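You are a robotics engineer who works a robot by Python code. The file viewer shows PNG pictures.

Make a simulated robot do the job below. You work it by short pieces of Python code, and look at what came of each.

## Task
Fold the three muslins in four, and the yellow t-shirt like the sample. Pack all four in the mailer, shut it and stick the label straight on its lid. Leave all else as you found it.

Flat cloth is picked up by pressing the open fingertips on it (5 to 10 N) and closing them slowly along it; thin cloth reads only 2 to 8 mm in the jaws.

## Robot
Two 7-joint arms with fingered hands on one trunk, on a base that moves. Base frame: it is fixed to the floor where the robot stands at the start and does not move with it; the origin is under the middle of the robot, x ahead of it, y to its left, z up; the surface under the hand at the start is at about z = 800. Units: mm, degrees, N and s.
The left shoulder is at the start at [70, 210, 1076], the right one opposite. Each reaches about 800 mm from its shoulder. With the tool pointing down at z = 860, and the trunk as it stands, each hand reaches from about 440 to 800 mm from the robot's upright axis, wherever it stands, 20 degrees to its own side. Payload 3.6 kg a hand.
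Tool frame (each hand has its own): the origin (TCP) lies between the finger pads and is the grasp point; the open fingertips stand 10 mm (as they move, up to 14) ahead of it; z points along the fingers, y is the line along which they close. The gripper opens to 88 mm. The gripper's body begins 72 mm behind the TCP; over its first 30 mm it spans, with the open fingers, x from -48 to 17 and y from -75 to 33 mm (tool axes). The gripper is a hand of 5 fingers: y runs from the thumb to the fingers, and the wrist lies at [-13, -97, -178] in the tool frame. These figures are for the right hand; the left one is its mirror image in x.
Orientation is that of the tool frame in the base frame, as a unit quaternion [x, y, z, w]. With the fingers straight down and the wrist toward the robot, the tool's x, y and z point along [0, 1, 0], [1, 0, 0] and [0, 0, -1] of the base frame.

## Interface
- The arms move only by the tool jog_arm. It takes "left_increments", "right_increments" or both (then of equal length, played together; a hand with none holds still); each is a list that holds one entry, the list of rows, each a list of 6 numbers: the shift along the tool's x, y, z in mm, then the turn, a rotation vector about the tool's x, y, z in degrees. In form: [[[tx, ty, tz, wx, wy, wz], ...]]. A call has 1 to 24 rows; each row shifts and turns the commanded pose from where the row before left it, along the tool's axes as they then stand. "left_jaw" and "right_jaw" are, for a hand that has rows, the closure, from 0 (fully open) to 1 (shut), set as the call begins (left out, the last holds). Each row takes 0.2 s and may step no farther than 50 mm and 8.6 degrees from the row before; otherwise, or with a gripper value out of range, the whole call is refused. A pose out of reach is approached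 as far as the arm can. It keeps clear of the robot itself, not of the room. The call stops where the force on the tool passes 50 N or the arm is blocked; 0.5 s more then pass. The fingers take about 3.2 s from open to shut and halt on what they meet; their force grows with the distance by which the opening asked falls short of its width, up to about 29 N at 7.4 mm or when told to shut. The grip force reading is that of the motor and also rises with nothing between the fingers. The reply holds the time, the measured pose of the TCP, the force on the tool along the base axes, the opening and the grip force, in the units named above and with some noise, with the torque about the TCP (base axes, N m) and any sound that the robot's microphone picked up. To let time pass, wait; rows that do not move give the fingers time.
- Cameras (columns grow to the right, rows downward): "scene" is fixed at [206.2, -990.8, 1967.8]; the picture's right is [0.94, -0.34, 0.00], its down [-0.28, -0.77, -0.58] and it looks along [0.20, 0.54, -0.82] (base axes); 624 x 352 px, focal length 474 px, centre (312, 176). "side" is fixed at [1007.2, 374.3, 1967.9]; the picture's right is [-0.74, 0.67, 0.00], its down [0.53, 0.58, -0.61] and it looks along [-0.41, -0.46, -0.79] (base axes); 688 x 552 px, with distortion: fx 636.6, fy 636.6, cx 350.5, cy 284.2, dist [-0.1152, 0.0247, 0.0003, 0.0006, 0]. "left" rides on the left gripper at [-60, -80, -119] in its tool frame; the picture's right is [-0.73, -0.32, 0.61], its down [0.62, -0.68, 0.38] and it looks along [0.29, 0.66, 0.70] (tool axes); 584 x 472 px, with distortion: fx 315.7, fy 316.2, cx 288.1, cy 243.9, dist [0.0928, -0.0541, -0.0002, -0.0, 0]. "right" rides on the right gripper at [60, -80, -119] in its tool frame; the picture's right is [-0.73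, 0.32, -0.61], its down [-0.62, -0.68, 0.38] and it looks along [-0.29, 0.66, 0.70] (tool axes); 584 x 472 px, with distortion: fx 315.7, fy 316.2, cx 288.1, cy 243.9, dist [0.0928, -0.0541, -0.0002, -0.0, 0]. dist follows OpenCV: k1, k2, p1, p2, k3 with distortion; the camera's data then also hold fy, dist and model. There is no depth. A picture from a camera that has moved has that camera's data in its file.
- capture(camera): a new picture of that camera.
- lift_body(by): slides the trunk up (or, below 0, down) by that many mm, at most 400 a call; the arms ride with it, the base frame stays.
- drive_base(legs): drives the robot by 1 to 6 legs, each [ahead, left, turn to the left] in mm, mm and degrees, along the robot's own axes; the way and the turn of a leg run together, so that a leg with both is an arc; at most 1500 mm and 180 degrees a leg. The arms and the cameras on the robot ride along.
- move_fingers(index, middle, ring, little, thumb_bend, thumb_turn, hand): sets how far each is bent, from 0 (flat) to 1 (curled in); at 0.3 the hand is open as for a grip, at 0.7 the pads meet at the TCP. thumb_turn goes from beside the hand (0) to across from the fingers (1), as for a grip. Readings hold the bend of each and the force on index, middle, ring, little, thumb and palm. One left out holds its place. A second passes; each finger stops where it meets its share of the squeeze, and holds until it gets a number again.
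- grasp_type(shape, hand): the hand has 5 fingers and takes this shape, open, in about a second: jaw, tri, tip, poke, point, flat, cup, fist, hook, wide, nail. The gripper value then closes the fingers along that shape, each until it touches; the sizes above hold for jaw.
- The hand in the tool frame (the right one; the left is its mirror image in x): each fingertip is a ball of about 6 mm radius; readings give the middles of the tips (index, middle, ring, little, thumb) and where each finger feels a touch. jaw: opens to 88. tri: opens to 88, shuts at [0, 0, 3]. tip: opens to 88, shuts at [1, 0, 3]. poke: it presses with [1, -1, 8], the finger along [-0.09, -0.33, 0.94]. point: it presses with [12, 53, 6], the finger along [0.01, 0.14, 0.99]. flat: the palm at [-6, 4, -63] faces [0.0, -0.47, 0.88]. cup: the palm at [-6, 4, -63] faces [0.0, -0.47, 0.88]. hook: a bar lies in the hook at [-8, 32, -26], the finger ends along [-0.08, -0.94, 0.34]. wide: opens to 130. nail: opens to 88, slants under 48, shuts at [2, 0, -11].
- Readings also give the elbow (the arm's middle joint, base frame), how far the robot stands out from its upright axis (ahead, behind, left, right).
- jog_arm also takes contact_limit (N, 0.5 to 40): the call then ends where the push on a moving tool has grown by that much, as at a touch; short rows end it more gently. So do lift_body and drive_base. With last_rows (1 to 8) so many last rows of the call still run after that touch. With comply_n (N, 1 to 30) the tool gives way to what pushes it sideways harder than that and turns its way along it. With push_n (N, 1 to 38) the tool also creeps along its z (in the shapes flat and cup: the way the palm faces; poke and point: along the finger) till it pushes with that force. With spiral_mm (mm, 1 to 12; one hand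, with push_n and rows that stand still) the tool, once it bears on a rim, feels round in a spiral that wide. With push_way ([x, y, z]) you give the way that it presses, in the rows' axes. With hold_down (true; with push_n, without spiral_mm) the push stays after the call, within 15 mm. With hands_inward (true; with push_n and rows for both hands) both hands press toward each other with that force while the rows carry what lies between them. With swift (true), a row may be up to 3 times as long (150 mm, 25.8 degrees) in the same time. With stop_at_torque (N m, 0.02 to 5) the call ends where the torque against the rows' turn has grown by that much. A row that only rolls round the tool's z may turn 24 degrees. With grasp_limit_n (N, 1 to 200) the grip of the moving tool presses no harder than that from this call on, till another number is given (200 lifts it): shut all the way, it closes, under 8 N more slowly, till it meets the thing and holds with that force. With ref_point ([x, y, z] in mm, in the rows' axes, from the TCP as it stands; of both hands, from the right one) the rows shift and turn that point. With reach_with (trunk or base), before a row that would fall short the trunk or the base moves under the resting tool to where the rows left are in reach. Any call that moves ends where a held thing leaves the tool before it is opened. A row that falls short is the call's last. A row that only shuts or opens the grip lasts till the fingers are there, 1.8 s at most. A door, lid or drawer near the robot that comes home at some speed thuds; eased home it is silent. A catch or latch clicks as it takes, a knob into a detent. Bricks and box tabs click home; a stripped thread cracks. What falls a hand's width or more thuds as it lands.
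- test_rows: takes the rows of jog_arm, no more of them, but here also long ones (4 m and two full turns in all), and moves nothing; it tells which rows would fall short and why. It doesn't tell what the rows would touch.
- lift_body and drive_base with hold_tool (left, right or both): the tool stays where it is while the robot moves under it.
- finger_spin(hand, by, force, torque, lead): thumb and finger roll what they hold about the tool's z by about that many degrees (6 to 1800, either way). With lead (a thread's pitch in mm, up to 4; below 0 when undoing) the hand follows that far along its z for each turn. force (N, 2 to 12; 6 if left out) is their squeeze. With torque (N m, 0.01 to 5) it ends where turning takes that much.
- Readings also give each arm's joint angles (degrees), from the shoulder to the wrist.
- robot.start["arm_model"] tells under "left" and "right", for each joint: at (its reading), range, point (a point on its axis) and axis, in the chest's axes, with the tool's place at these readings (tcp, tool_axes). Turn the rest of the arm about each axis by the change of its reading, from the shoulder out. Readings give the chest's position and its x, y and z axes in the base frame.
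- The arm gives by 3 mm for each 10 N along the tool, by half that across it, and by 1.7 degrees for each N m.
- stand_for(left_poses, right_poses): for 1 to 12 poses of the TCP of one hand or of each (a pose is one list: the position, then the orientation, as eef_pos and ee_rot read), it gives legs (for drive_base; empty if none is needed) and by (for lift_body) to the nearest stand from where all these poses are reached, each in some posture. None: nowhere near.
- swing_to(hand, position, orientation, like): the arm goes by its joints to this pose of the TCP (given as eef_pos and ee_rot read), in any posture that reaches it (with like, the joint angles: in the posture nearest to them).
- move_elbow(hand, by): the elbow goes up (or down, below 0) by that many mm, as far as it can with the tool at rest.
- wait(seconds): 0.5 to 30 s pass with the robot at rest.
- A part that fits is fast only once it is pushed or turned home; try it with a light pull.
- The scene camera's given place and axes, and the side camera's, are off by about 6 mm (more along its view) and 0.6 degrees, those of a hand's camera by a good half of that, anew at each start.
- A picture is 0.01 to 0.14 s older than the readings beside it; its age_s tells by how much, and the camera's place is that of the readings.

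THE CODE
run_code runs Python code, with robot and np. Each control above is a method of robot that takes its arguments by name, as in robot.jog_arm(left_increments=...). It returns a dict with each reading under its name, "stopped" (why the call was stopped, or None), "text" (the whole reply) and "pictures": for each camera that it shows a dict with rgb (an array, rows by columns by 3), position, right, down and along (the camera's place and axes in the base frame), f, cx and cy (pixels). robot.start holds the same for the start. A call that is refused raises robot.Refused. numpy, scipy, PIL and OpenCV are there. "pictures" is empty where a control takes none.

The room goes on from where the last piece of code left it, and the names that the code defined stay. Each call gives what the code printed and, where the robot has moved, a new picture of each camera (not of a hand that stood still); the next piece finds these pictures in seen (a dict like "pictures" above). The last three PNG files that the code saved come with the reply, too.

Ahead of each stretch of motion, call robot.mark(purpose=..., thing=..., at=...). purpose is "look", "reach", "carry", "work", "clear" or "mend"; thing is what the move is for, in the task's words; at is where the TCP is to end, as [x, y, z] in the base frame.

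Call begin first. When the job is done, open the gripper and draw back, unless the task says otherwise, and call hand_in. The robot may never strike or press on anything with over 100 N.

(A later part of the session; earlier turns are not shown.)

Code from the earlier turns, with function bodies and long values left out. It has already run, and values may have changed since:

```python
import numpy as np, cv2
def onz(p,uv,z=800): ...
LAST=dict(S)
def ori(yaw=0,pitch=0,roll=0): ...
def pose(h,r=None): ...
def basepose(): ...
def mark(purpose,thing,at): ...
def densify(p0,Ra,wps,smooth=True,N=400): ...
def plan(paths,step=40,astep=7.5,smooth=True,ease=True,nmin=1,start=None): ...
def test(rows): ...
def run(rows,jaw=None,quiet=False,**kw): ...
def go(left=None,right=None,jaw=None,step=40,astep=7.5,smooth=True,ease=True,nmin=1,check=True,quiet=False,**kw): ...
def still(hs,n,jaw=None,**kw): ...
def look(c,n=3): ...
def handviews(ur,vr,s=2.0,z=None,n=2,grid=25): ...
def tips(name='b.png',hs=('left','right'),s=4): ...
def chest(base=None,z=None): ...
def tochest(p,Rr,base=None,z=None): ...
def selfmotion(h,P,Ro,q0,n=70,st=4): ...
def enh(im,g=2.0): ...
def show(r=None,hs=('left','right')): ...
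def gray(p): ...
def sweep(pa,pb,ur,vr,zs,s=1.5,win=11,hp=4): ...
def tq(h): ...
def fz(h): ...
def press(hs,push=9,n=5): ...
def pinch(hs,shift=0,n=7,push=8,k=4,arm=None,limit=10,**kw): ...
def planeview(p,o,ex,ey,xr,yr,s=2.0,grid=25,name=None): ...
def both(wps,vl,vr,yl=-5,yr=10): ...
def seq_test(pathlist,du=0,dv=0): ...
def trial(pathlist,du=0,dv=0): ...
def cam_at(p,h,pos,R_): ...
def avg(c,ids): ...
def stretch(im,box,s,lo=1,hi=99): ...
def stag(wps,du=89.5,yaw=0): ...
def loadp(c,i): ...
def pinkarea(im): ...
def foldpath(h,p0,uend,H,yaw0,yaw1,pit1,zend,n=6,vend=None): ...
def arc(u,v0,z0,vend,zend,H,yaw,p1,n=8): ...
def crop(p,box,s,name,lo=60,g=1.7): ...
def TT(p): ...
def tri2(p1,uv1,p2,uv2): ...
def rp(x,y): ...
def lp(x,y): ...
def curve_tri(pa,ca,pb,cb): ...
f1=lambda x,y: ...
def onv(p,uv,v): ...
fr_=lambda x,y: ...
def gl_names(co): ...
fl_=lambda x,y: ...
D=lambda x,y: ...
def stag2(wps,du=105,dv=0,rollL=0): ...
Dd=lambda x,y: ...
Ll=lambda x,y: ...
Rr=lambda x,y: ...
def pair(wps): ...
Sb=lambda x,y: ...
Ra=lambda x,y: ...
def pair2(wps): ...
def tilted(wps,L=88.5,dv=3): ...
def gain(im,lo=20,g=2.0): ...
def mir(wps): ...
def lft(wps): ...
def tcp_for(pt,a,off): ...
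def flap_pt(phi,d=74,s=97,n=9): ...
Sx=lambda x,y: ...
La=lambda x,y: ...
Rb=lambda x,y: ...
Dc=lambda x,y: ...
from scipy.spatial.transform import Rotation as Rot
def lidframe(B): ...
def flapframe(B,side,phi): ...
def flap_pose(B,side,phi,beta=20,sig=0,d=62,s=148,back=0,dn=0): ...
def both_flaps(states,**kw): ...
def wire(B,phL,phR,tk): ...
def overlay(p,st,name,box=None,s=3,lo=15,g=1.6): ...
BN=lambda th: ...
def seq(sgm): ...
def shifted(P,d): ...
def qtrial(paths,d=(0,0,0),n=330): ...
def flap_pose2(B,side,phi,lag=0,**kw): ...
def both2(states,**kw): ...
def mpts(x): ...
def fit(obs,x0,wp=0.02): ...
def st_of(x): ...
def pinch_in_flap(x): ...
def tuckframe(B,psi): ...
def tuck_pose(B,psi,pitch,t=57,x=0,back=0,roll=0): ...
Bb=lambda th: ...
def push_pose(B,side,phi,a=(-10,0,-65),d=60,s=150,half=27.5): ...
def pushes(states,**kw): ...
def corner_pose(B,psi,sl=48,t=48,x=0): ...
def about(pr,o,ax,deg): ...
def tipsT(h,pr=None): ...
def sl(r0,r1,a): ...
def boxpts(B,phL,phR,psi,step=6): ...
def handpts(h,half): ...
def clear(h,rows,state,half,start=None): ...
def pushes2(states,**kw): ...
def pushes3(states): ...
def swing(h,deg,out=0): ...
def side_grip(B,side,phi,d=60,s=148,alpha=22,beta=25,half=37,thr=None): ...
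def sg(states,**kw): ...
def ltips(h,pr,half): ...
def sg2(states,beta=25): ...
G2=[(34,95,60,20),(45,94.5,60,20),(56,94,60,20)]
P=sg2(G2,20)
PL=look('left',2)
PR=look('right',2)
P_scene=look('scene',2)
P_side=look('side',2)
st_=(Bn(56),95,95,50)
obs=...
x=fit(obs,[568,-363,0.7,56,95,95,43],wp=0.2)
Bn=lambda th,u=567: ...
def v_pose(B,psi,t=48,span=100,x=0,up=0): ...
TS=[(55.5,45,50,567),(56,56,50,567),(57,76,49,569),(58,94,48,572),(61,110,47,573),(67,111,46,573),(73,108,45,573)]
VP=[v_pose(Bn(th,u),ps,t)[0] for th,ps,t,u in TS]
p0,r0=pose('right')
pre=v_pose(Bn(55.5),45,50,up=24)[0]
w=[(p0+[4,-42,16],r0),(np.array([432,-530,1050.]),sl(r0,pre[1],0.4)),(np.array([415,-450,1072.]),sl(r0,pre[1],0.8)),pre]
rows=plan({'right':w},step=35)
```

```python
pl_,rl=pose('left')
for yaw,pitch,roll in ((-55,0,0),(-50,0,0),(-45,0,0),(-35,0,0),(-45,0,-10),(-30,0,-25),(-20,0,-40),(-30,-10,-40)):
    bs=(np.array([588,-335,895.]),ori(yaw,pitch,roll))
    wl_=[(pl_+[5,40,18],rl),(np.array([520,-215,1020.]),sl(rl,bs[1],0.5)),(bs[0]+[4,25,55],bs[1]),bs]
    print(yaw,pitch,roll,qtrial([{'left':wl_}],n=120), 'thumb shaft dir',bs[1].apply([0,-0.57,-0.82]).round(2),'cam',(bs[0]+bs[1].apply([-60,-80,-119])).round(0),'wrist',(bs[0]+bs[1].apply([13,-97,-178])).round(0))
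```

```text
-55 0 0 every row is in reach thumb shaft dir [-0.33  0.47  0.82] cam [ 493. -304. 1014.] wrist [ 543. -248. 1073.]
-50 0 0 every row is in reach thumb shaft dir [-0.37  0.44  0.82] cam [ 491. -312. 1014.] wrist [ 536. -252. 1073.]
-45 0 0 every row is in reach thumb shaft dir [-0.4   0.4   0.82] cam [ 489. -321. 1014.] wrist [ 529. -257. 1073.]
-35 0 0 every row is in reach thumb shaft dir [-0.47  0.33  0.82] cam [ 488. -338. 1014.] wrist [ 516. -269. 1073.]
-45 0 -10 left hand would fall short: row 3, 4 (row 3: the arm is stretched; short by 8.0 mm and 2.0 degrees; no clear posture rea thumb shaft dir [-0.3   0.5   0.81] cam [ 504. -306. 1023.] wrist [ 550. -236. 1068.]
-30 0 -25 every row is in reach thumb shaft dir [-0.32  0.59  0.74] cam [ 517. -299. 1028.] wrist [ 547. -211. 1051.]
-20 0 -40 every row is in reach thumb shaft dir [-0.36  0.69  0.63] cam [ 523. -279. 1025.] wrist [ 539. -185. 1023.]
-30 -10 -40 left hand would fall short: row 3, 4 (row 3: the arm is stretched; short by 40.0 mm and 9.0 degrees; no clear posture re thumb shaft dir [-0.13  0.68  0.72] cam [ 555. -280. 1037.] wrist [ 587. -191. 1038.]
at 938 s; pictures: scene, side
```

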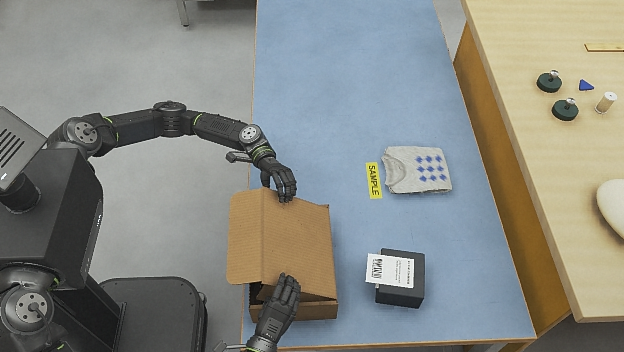

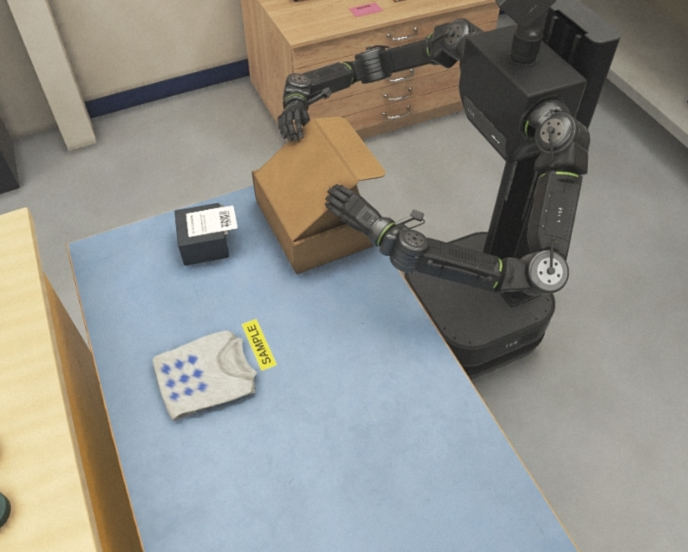

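```python
XP=8
pre=v_pose(Bn(55.5),45,50,up=20,x=XP)[0]
p0,r0=pose('right')
w=[(p0+[4,-36,16],r0),(np.array([432,-512,1045.]),sl(r0,pre[1],0.4)),(np.array([415,-440,1062.]),sl(r0,pre[1],0.8)),pre]
rows=plan({'right':w},step=35); cl=clear('right',rows['right'],(Bn(55.5),92,92,45),50); print(cl)
assert min(c[0] for c in cl)>10
mark('reach','mailer tuck flap',v_pose(Bn(55.5),45,50,x=XP)[0][0])
r=go(right=w,jaw=0,step=35); show()
PL=look('left',2);PR=look('right',2);P_scene=look('scene',2);P_side=look('side',2)
s_=(Bn(55.5),95,90,45)
overlay(P_scene,s_,'a.png',(200,130,410,345),4)
overlay(P_side,s_,'b.png',(220,80,440,290),4)
overlay(PL,s_,'c.png',(100,100,584,472),2)
```

```text
[(15, 0), (28, 0), (34, 0), (38, 28), (39, 28), (38, 28), (39, 28), (34, 28), (28, 28), (31, 28), (38, 28), (42, 28), (36, 28), (26, 7), (18, 7)]
t 941.6 stopped: None base [-119.0, -343.8, -0.6]
  right [ 406.8 -355.8 1029.2] ypr [  0.9 -12.7   0. ] F [-1.   0.2 -0.5] tq(tool) [-0.19 -0.08  0.02] gap 81.2 gf 0.0 ff [0.0, 0.1, 0.0, 0.1, 0.0, 0.0] q [119, 20, -101, 90, 94, -80, 69]
t 941.6 stopped: None base [-119.0, -343.8, -0.6]
  left [ 432.3 -250.1  969.9] ypr [-32.4  51.1 -42.9] F [-2.6  1.4  2.9] tq(tool) [ 0.09  0.5  -0.17] gap 54.2 gf 1.0 ff [0.5, 0.3, 0.3, 0.1, 1.6, 0.0] q [40, 46, -38, 98, 139, -33, -49]
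  right [ 406.8 -355.8 1029.2] ypr [  0.9 -12.7   0. ] F [-1.   0.2 -0.5] tq(tool) [-0.19 -0.08  0.02] gap 81.2 gf 0.0 ff [0.0, 0.1, 0.0, 0.1, 0.0, 0.0] q [119, 20, -101, 90, 94, -80, 69]
at 943 s; pictures: scene, right, side, a.png, b.png, c.png
```

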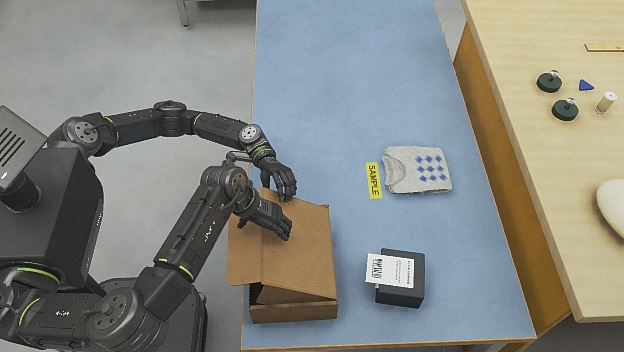

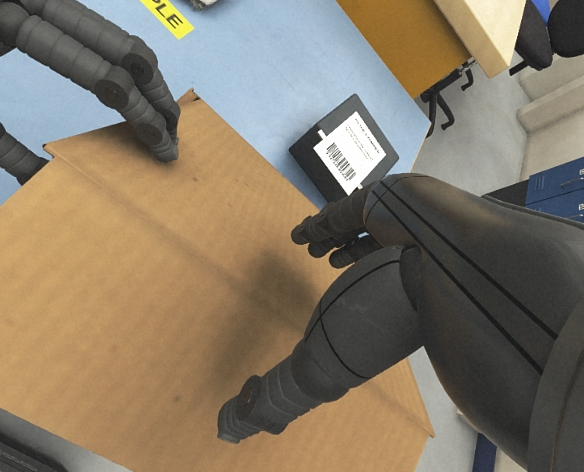

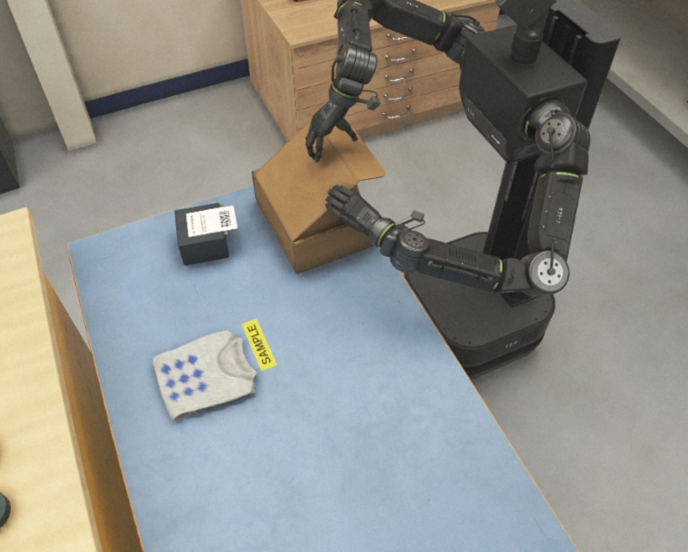

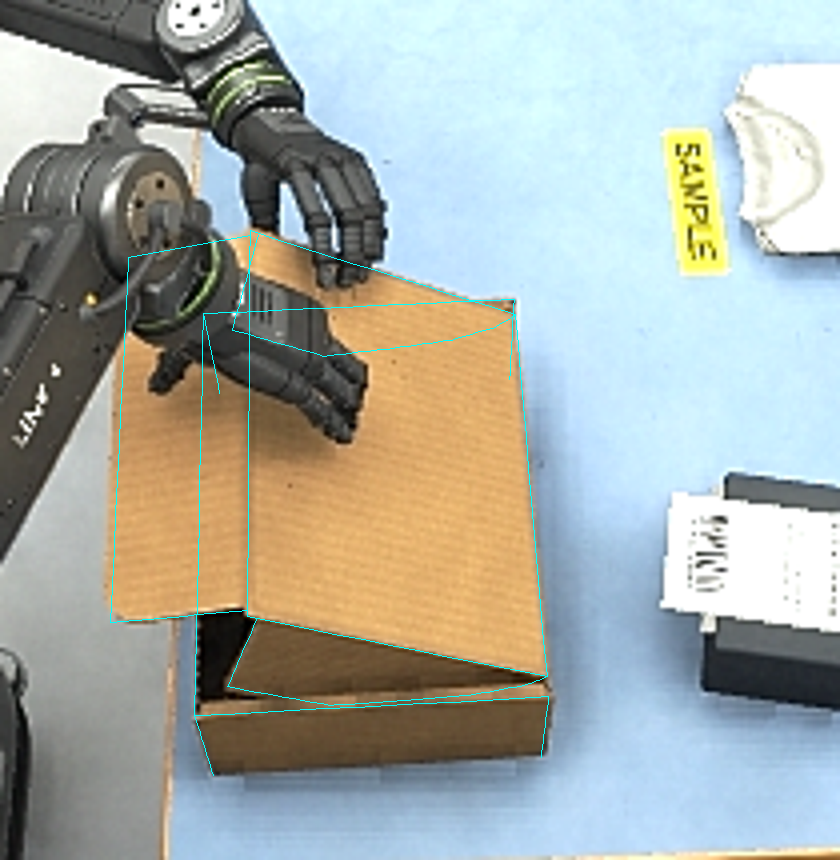

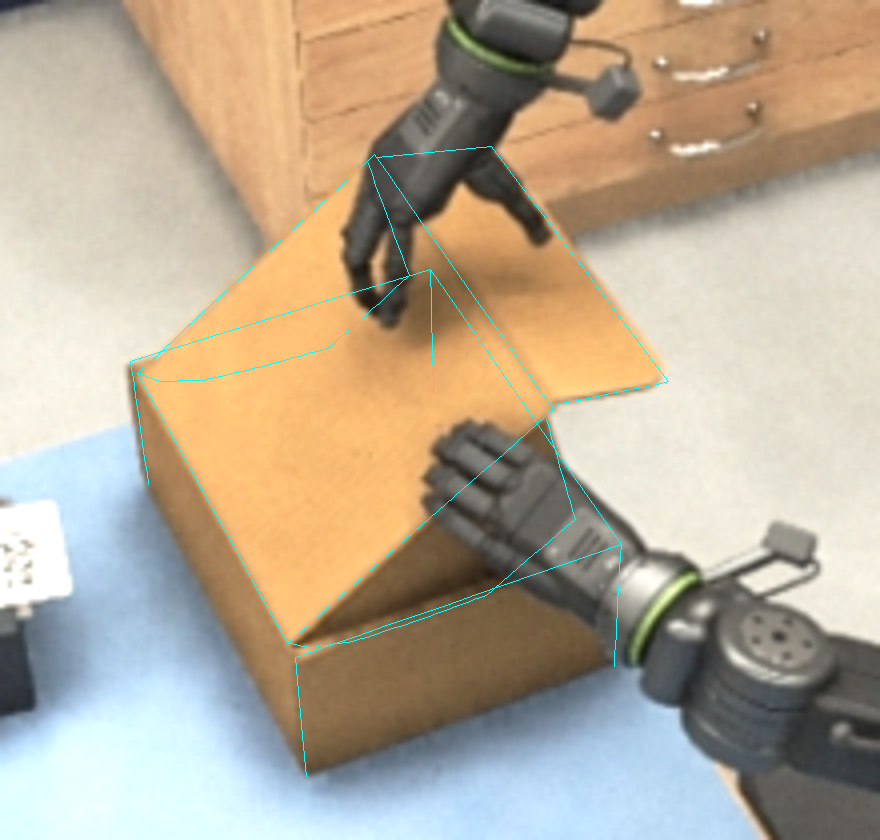

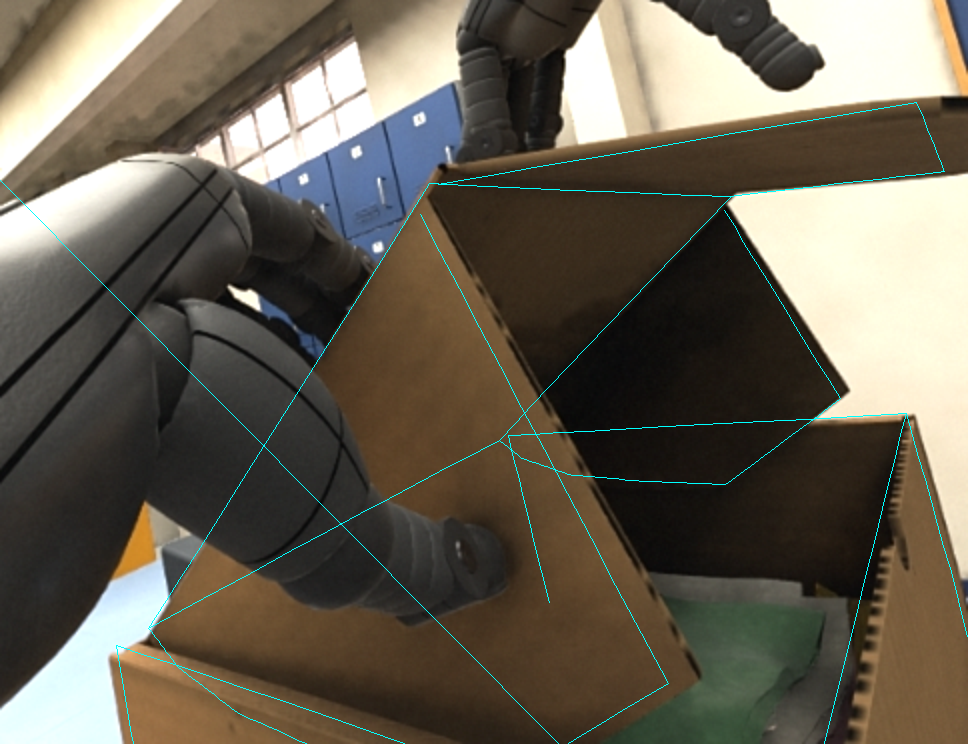

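```python
w=[v_pose(Bn(55.5),45,50,x=XP)[0],v_pose(Bn(56.5),58,50,x=XP)[0]]
r=go(right=w,jaw=0,step=12); show(); print(LAST['right_fingertips'])
pl_,rl=pose('left')
bs=(np.array([587,-343,896.]),ori(-32,0,-22))
wl_=[(pl_+[8,36,16],rl),(np.array([520,-200,1010.]),sl(rl,bs[1],0.5)),(bs[0]+[8,40,50],bs[1]),bs]
rows=plan({'left':wl_},step=35); print(test(rows),clear('left',rows['left'],(Bn(56.5),90,90,58),35),clear('left',rows['left'],(Bn(56.5),90,90,58),7))
```

```text
t 947.1 stopped: None base [-119.0, -343.8, -0.6]
  right [ 404.6 -360.1 1000.5] ypr [ 1.  -6.2 -0.2] F [-3.   1.4  0.5] tq(tool) [-0.25 -0.22  0.11] gap 85.4 gf 0.0 ff [0.1, 0.0, 0.0, 0.0, 1.3, 0.0] q [124, 20, -112, 100, 90, -69, 78]
t 947.1 stopped: None base [-119.0, -343.8, -0.6]
  left [ 432.1 -250.2  969.7] ypr [-32.4  51.1 -42.9] F [-2.6  1.5  1.4] tq(tool) [ 0.11  0.51 -0.13] gap 64.0 gf 0.2 ff [0.1, 0.0, 0.0, 0.1, 1.3, 0.1] q [40, 46, -38, 98, 139, -33, -49]
  right [ 404.6 -360.1 1000.5] ypr [ 1.  -6.2 -0.2] F [-3.   1.4  0.5] tq(tool) [-0.25 -0.22  0.11] gap 85.4 gf 0.0 ff [0.1, 0.0, 0.0, 0.0, 1.3, 0.0] q [124, 20, -112, 100, 90, -69, 78]
[[4.7, 47.8, 3.0], [-9.4, 49.9, 3.3], [-23.1, 49.3, 0.2], [-36.0, 48.4, -16.3], [0.7, -51.3, 0.0]]
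TEST: ['left hand would fall short: row 11 (row 11: the arm is stretched; short by 19.0 mm and 1.0 degrees; another posture of the arm reaches the last pose; with reach_with the robot looks for a place from which the rows are in reach)']
False [(6, 0), (22, 0), (34, 0), (45, 28), (52, 28), (60, 28), (49, 28), (36, 28), (31, 28), (25, 28), (8, 28), (-3, 28), (-2, 29)] [(-4, 0), (15, 0), (22, 0), (38, 28), (53, 28), (63, 28), (57, 28), (51, 28), (47, 28), (38, 28), (22, 28), (11, 28), (2, 29)]
at 947 s; pictures: scene, right, left, side
```

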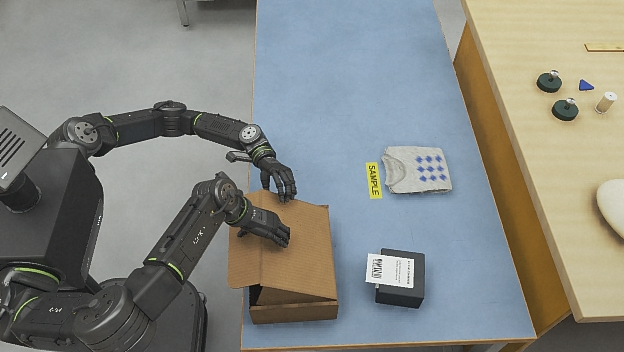

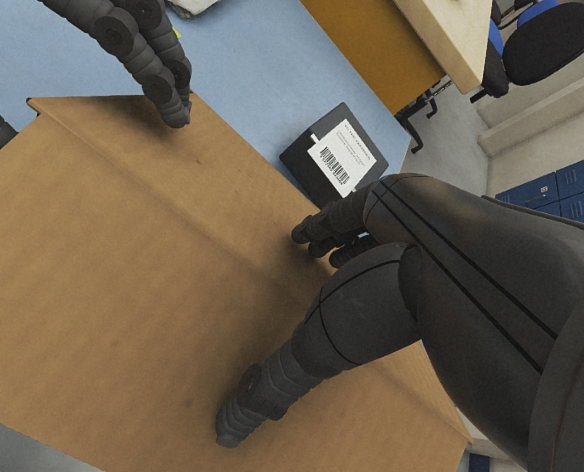

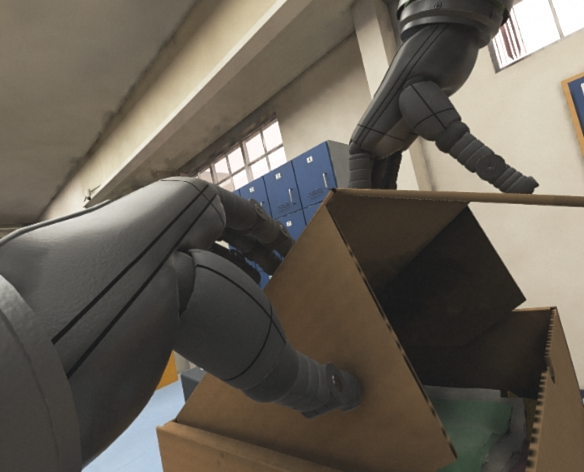

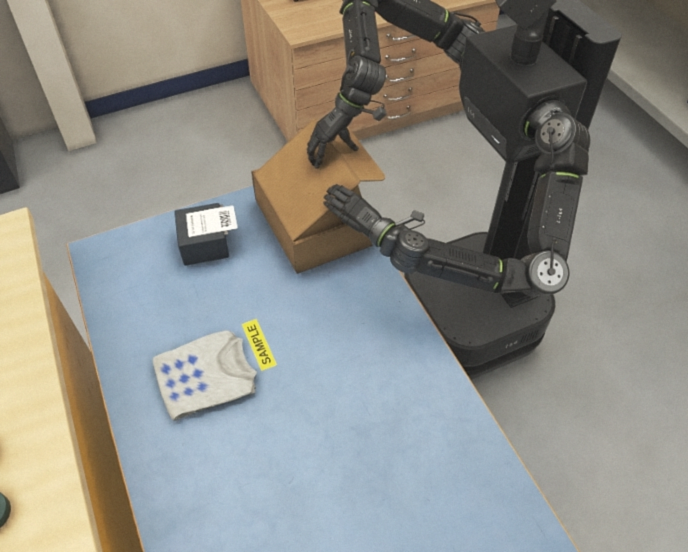

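```python
for yaw,roll in ((-32,-22),(-35,-12),(-40,-6),(-30,-15)):
    bs=(np.array([586,-341,896.]),ori(yaw,0,roll))
    wl_=[(pl_+[8,38,18],rl),(np.array([515,-215,1012.]),sl(rl,bs[1],0.55)),(bs[0]+[2,34,48],bs[1]),bs]
    rows=plan({'left':wl_},step=35); print(yaw,roll,len(rows['left']),test(rows),clear('left',rows['left'],(Bn(57.5),90,90,56),7)[-5:],(bs[0]+bs[1].apply([-60,-80,-119])).round(0))
```

```text
-32 -22 13 True [(45, 28), (36, 28), (18, 28), (7, 28), (1, 29)] [ 512. -308. 1029.]
-35 -12 14 True [(44, 28), (34, 28), (17, 28), (7, 28), (0, 29)] [ 501. -323. 1025.]
-40 -6 14 True [(44, 28), (35, 28), (18, 28), (7, 28), (0, 29)] [ 494. -326. 1021.]
-30 -15 14 True [(43, 28), (34, 28), (17, 28), (7, 28), (0, 29)] [ 503. -325. 1026.]
at 947 s; pictures: scene, side
```

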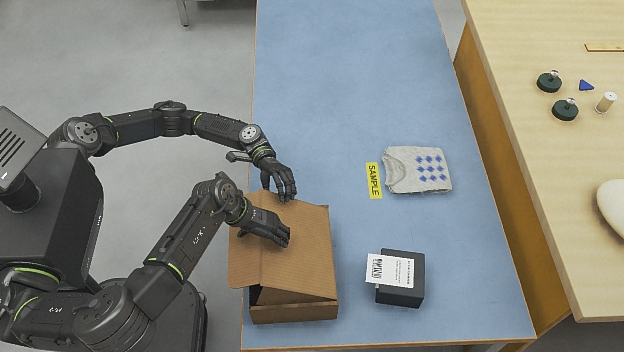

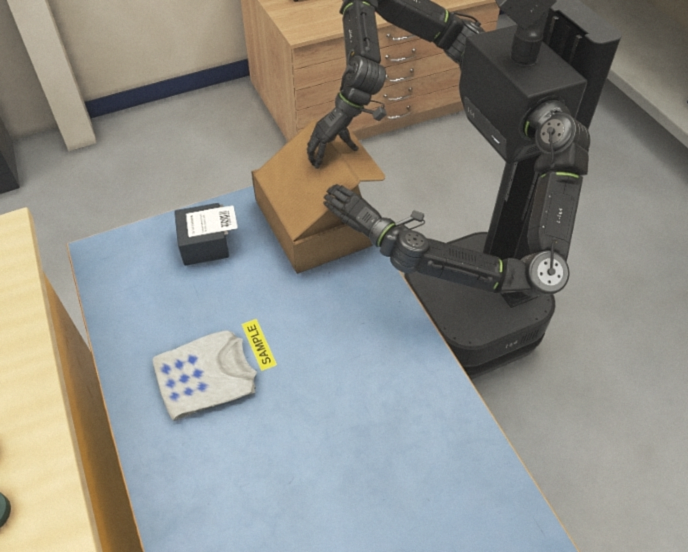

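```python
bs=(np.array([594,-339,897.]),ori(-30,0,-20))
wl_=[(pl_+[8,38,18],rl),(np.array([515,-215,1012.]),sl(rl,bs[1],0.55)),(bs[0]+[-4,34,50],bs[1]),(bs[0]+[0,4,8],bs[1])]
rows=plan({'left':wl_},step=35); print(len(rows['left']),test(rows),clear('left',rows['left'],(Bn(57.5),90,90,56),7)[-5:])
mark('reach','mailer back wall',bs[0])
r=go(left=wl_,jaw=0.97,step=35); show(); print(LAST['left_fingertips'])
PL=look('left',2);P_scene=look('scene',2);P_side=look('side',2)
s_=(Bn(57.5),90,90,54)
overlay(P_scene,s_,'a.png',(200,130,410,345),4)
overlay(P_side,s_,'b.png',(200,80,420,290),4)
overlay(PL,s_,'c.png',(100,100,584,472),2)
```

```text
13 True [(47, 28), (40, 28), (27, 28), (14, 28), (10, 29)]
t 950.3 stopped: None base [-119.0, -343.8, -0.6]
  left [ 595.1 -337.1  905.4] ypr [-30.2   0.2 -20.1] F [-1.4  0.4  0.4] tq(tool) [-0.11  0.08 -0.08] gap 2.8 gf 0.0 ff [0.0, 0.0, 0.1, 0.0, 0.0, 0.0] q [87, -1, -73, 16, 101, -60, -14]
t 950.3 stopped: None base [-119.0, -343.8, -0.6]
  left [ 595.1 -337.1  905.4] ypr [-30.2   0.2 -20.1] F [-1.4  0.4  0.4] tq(tool) [-0.11  0.08 -0.08] gap 2.8 gf 0.0 ff [0.0, 0.0, 0.1, 0.0, 0.0, 0.0] q [87, -1, -73, 16, 101, -60, -14]
  right [ 404.6 -361.1 1000.6] ypr [ 1.  -6.2 -0.2] F [-3.1  1.8  0.6] tq(tool) [-0.23 -0.17  0.11] gap 86.1 gf 0.1 ff [0.0, 0.0, 0.0, 0.0, 1.4, 0.0] q [124, 20, -112, 100, 90, -69, 78]
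[[-4.6, 7.1, 3.1], [8.5, 6.9, 2.2], [23.1, 8.0, 0.1], [35.6, 12.9, -9.8], [-0.2, -7.5, 1.6]]
at 950 s; pictures: scene, left, side, a.png, b.png, c.png
```

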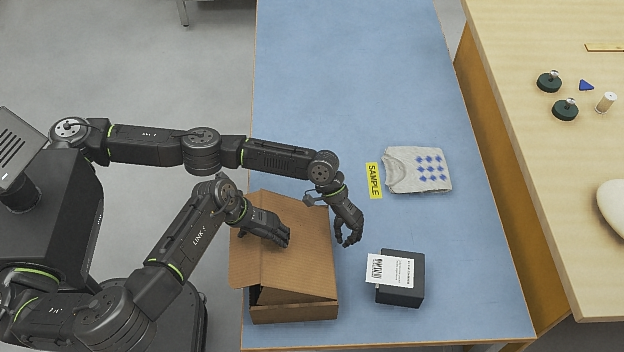

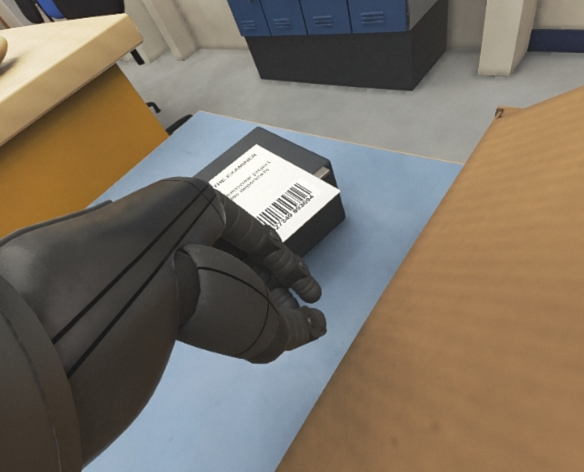

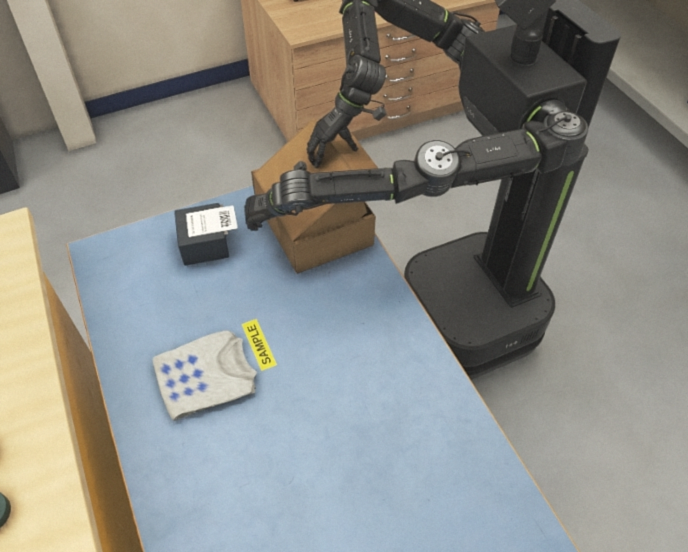

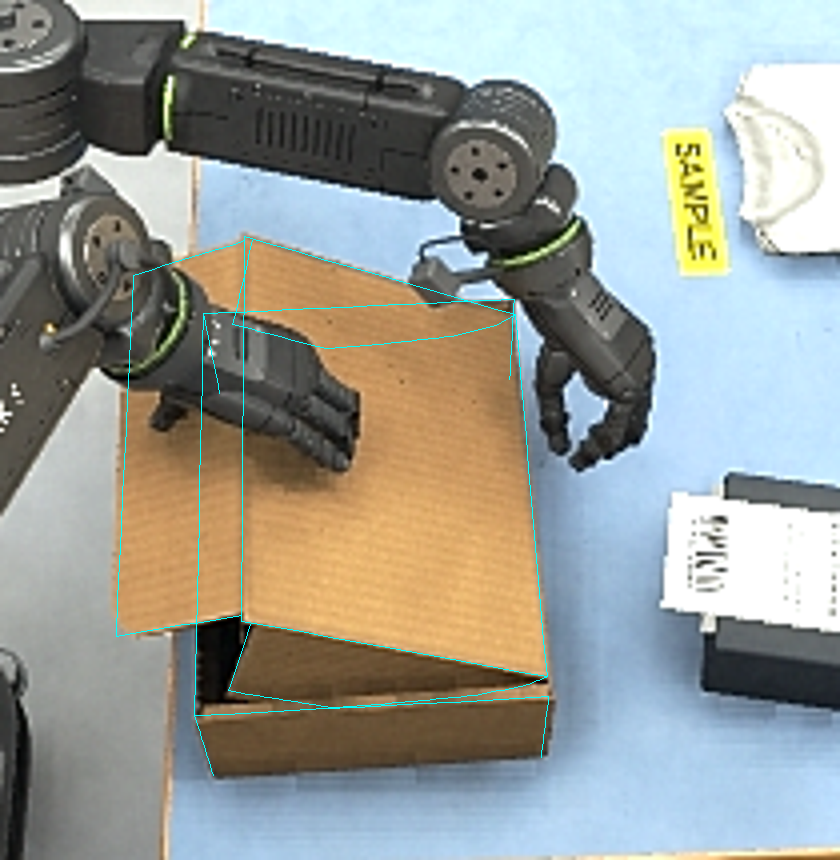

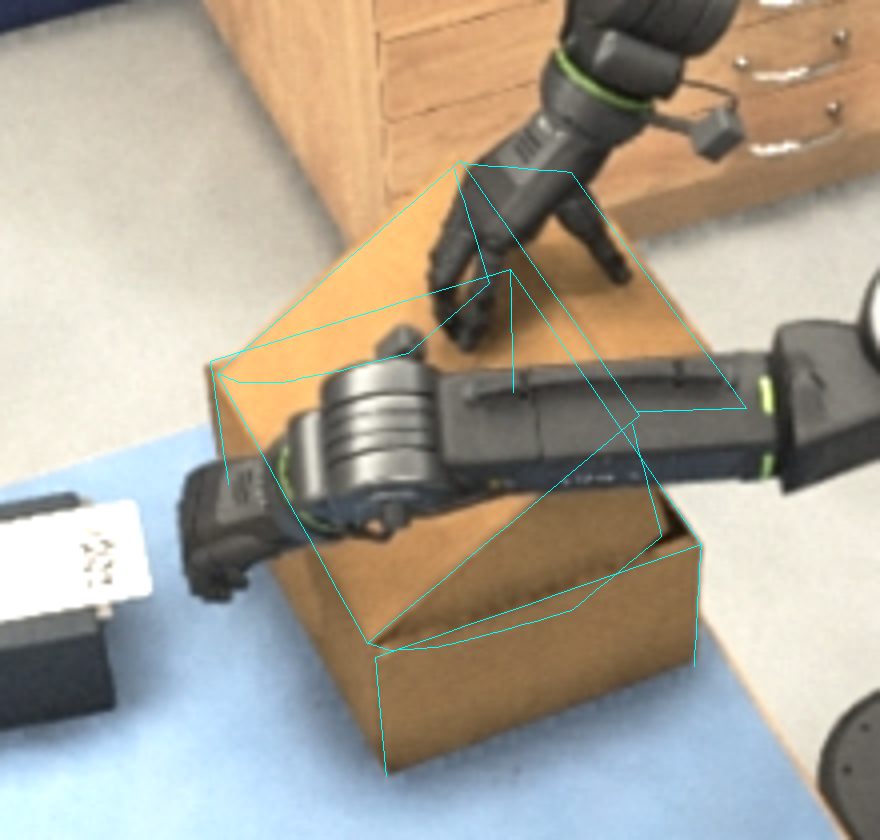

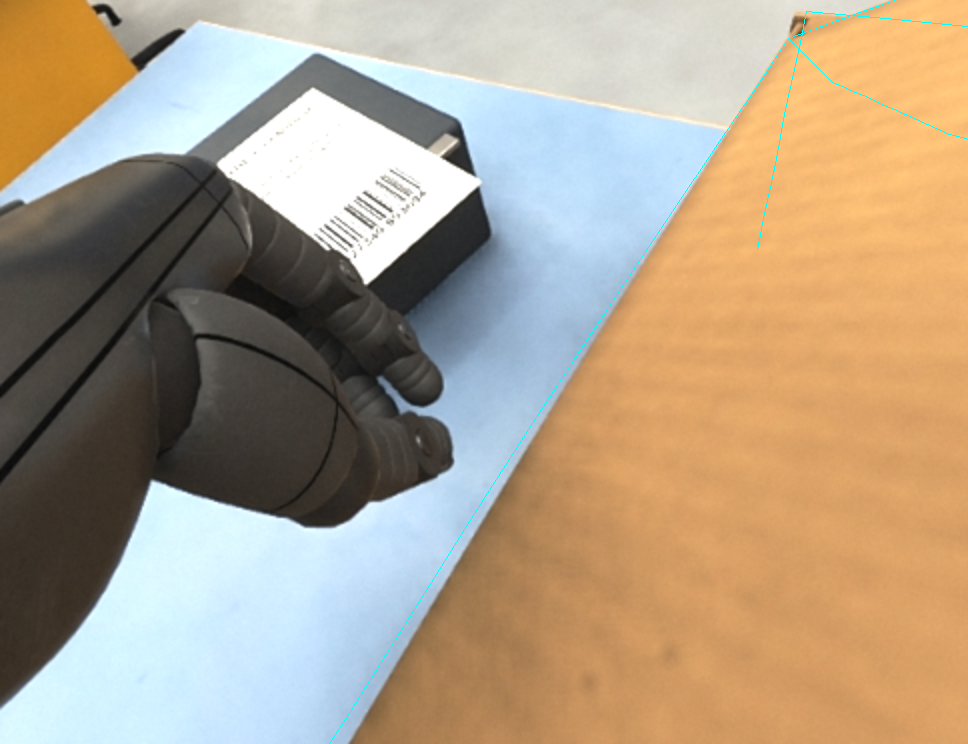

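```python
Bn=lambda th,u=567:(u,-365,0.9,th)
XP=13
TS=[(57.5,72,49,568),(58,92,48,570),(60,110,47,571)]
VP=[v_pose(Bn(th,u),ps,t,x=XP)[0] for th,ps,t,u in TS]
bs=(np.array([586,-342,894.]),ori(-30,0,-20))
mark('work','mailer tuck flap',VP[-1][0])
r=go(left=[bs],step=10,quiet=True)
r=go(right=VP,step=9,astep=4); show(); print(LAST['right_fingertips'])
PL=look('left',2);PR=look('right',2);P_scene=look('scene',2);P_side=look('side',2)
s_=(Bn(60,571),90,90,110)
overlay(P_scene,s_,'a.png',(200,130,410,345),4)
overlay(P_side,s_,'b.png',(220,80,440,290),4)
overlay(PR,s_,'c.png',(0,0,484,472),2)
```

```text
t 954.5 stopped: None base [-119.0, -343.8, -0.6]
  right [ 430.1 -353.3  969.1] ypr [1.1 3.2 0.1] F [-11.5  -0.2   6.5] tq(tool) [-0.1 -0.1  0. ] gap 87.1 gf 0.0 ff [0.1, 0.0, 0.0, 0.1, 11.7, 0.0] q [121, 18, -116, 102, 74, -64, 88]
t 954.5 stopped: None base [-119.0, -343.8, -0.6]
  left [ 583.9 -341.7  896.2] ypr [-29.8   0.1 -19.9] F [5.9 1.3 2. ] tq(tool) [-0.03 -0.01  0.01] gap 2.4 gf 0.2 ff [0.0, 0.0, 0.0, 0.0, 7.3, 0.0] q [85, 6, -79, 32, 101, -56, -4]
  right [ 430.1 -353.3  969.1] ypr [1.1 3.2 0.1] F [-11.5  -0.2   6.5] tq(tool) [-0.1 -0.1  0. ] gap 87.1 gf 0.0 ff [0.1, 0.0, 0.0, 0.1, 11.7, 0.0] q [121, 18, -116, 102, 74, -64, 88]
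[[4.7, 47.8, 3.0], [-9.4, 49.9, 3.3], [-23.1, 49.3, 0.2], [-36.0, 48.4, -16.3], [2.6, -53.7, 0.0]]
at 955 s; pictures: scene, right, left, side, a.png, b.png, c.png
```

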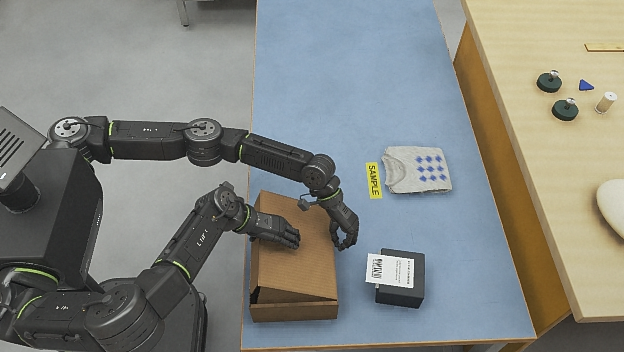

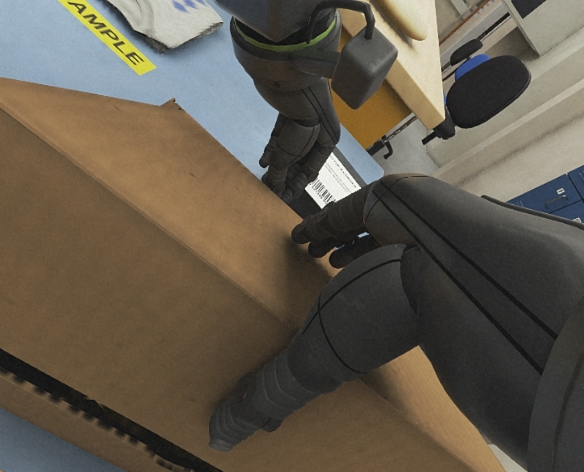

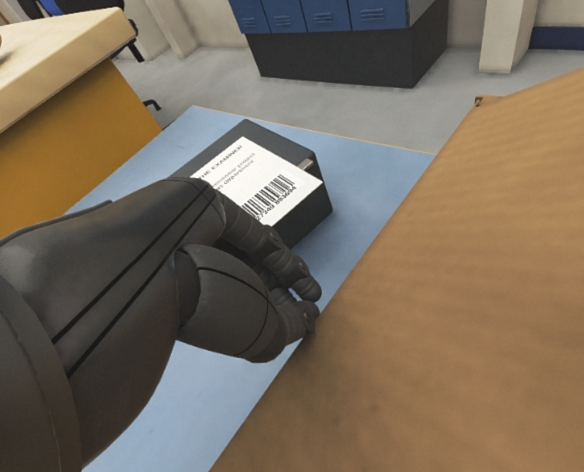

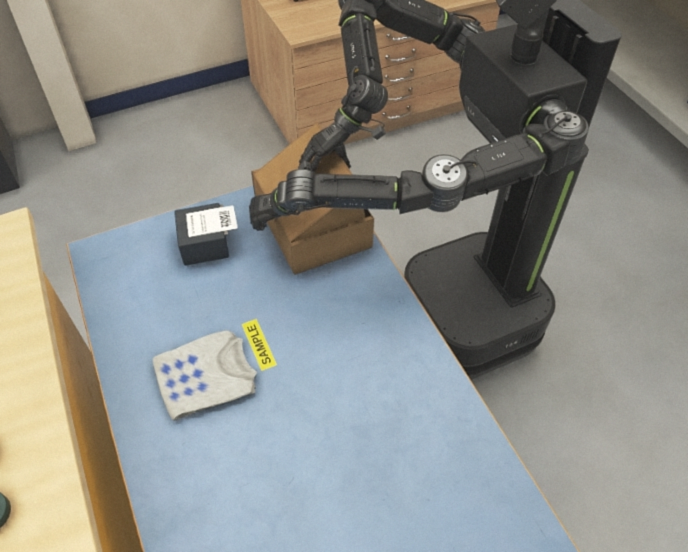

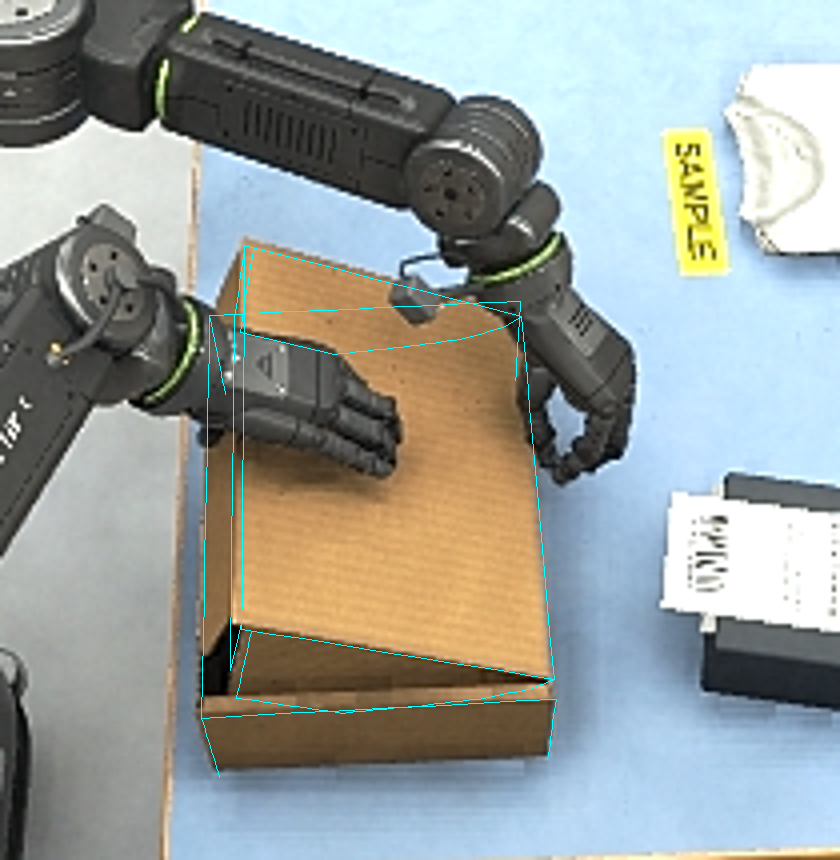

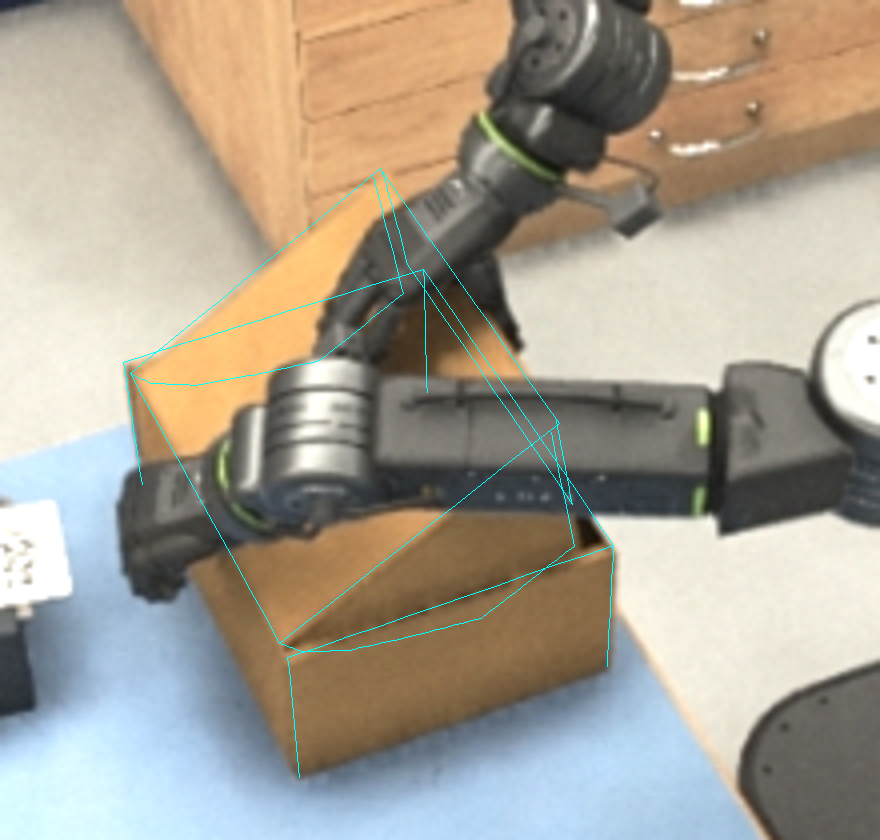

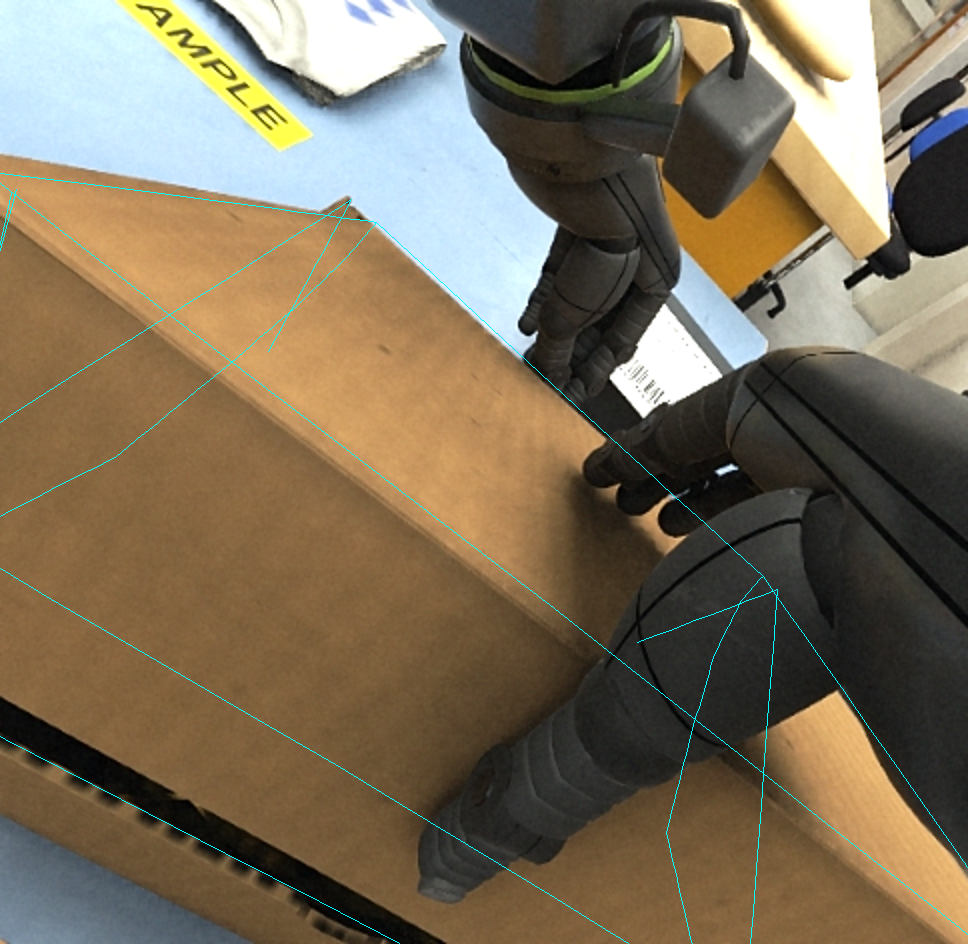

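```python
def rayT(p,px):
    a=TT(onz(p,px,500)).ravel(); c=np.array(TT(np.array(p['position']))).ravel(); d=a-c; return c,d/np.linalg.norm(d)
def edge_angle(p,pts,B):
    o,ex,es,en=lidframe(B); eu=np.cross(ex,[0,0,1]); out=[]
    for q in pts:
        c,d=rayT(p,q); out.append(np.degrees(np.arctan2(d@eu,-d[2])))
    return ((c-o)@eu,c[2]-o[2]),np.array(out)
def ang_of(cam,pt): return np.degrees(np.arctan2(pt[0]-cam[0],cam[1]-pt[1]))
def prof(th,psi,L=198,TLn=75):
    t=np.radians(th);k=np.radians(th+psi); c=np.array([-L*np.sin(t),L*np.cos(t)]); return c,c+TLn*np.array([-np.sin(k),np.cos(k)])
B=Bn(60,568.5)
S=lambda pts,s=2:[(a/s-.5,b/s-.5) for a,b in pts]
cam,a_tip=edge_angle(PR,S([(0,697),(220,819),(447,944)]),B); _,a_cr=edge_angle(PR,S([(0,215),(300,437),(590,665)]),B); _,a_rim=edge_angle(PR,S([(0,745),(130,812),(270,886)]),B); _,a_h=edge_angle(PR,S([(372,222),(520,358)]),B)
print(cam,a_tip,a_cr,a_rim,a_h,'model rim',ang_of(cam,(-200,0)),'hinge',ang_of(cam,(0,0)))
for th in (58,59,60,61):
    print(th,[ (ps,round(ang_of(cam,prof(th,ps)[1]),1),prof(th,ps)[1].round(0).tolist()) for ps in (94,98,102)],'crease',round(ang_of(cam,prof(th,98,199.5)[0]),1))
X=tipsT('right'); o,ex,es,en=lidframe(Bn(59.5,568.5)); print((X-o).round(1), ((X-o)@en).round(1))
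crop(P_scene,(240,260,300,330),12,'a.png',lo=0,g=1.4)
```

```text
(np.float64(-224.1072615211285), np.float64(174.5)) [9.983575   9.73537497 9.5861    ] [34.85965706 35.02890035 34.39075551] [7.80164735 7.81855719 7.69679722] [52.16705017 52.18282856] model rim 7.865652386131042 hinge 52.09406958837247
58 [(94, np.float64(8.8), [-203.0, 39.0]), (98, np.float64(10.5), [-198.0, 36.0]), (102, np.float64(12.3), [-194.0, 34.0])] crease 38.6
59 [(94, np.float64(8.3), [-204.0, 35.0]), (98, np.float64(10.0), [-199.0, 33.0]), (102, np.float64(11.8), [-194.0, 31.0])] crease 36.5
60 [(94, np.float64(7.9), [-204.0, 32.0]), (98, np.float64(9.6), [-200.0, 29.0]), (102, np.float64(11.3), [-195.0, 28.0])] crease 34.5
61 [(94, np.float64(7.5), [-205.0, 28.0]), (98, np.float64(9.2), [-200.0, 26.0]), (102, np.float64(10.9), [-195.0, 24.0])] crease 32.5
[[ -90.6   17.3   60.8]
 [ -88.2    3.3   60.6]
 [ -88.7  -10.4   63.6]
 [ -90.3  -23.4   80. ]
 [-192.1   13.3   58.1]] [  6.5   7.4   9.7  22.9 -47.3]
at 955 s; pictures: a.png
```

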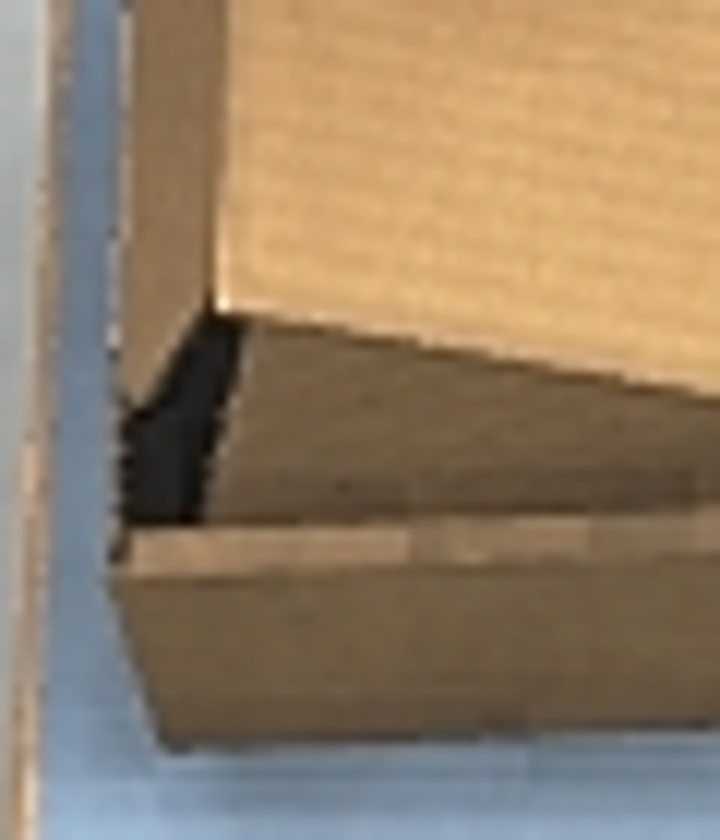

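```python
TS=[(62,117,47,571),(66,119,46.5,571)]
VP=[v_pose(Bn(th,u),ps,t,x=XP)[0] for th,ps,t,u in TS]
print([p.round(1) for p,_ in VP])
r=go(right=VP,step=7,astep=3); show(); print(LAST['right_fingertips'])
PR=look('right',2);P_scene=look('scene',2)
X=tipsT('right'); print((X-o).round(1))
overlay(PR,(Bn(65.5,569),90,90,107),'c.png',(0,0,484,472),2)
crop(P_scene,(240,190,300,330),7,'a.png',lo=0,g=1.4)
```

```text
[array([ 436.9, -354.1,  959.8]), array([ 435.3, -354.1,  950.1])]
t 956.3 stopped: None base [-119.0, -343.8, -0.6]
  right [ 430.9 -353.2  953.1] ypr [0.8 7.8 0.5] F [-30.5  -0.   14.9] tq(tool) [-0.38 -0.02  0.  ] gap 87.1 gf 0.1 ff [0.0, 0.2, 0.1, 0.0, 32.1, 0.0] q [121, 18, -118, 106, 66, -62, 96]
t 956.3 stopped: None base [-119.0, -343.8, -0.6]
  left [ 585.3 -340.3  898.2] ypr [-29.7   0.2 -20. ] F [24.   0.4  2.3] tq(tool) [ 0.08 -0.08  0.1 ] gap 2.4 gf 0.1 ff [0.1, 0.1, 0.0, 0.1, 24.9, 0.1] q [86, 5, -79, 30, 102, -56, -6]
  right [ 430.9 -353.2  953.1] ypr [0.8 7.8 0.5] F [-30.5  -0.   14.9] tq(tool) [-0.38 -0.02  0.  ] gap 87.1 gf 0.1 ff [0.0, 0.2, 0.1, 0.0, 32.1, 0.0] q [121, 18, -118, 106, 66, -62, 96]
[[4.7, 47.8, 3.0], [-9.4, 49.9, 3.3], [-23.1, 49.3, 0.2], [-36.0, 48.4, -16.3], [0.5, -53.5, -0.8]]
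[[ -89.9   17.1   48.7]
 [ -87.6    3.1   48.5]
 [ -88.4  -10.7   51.4]
 [ -91.3  -23.8   67.5]
 [-190.7   11.5   38.6]]
at 956 s; pictures: scene, right, side, c.png, a.png
```

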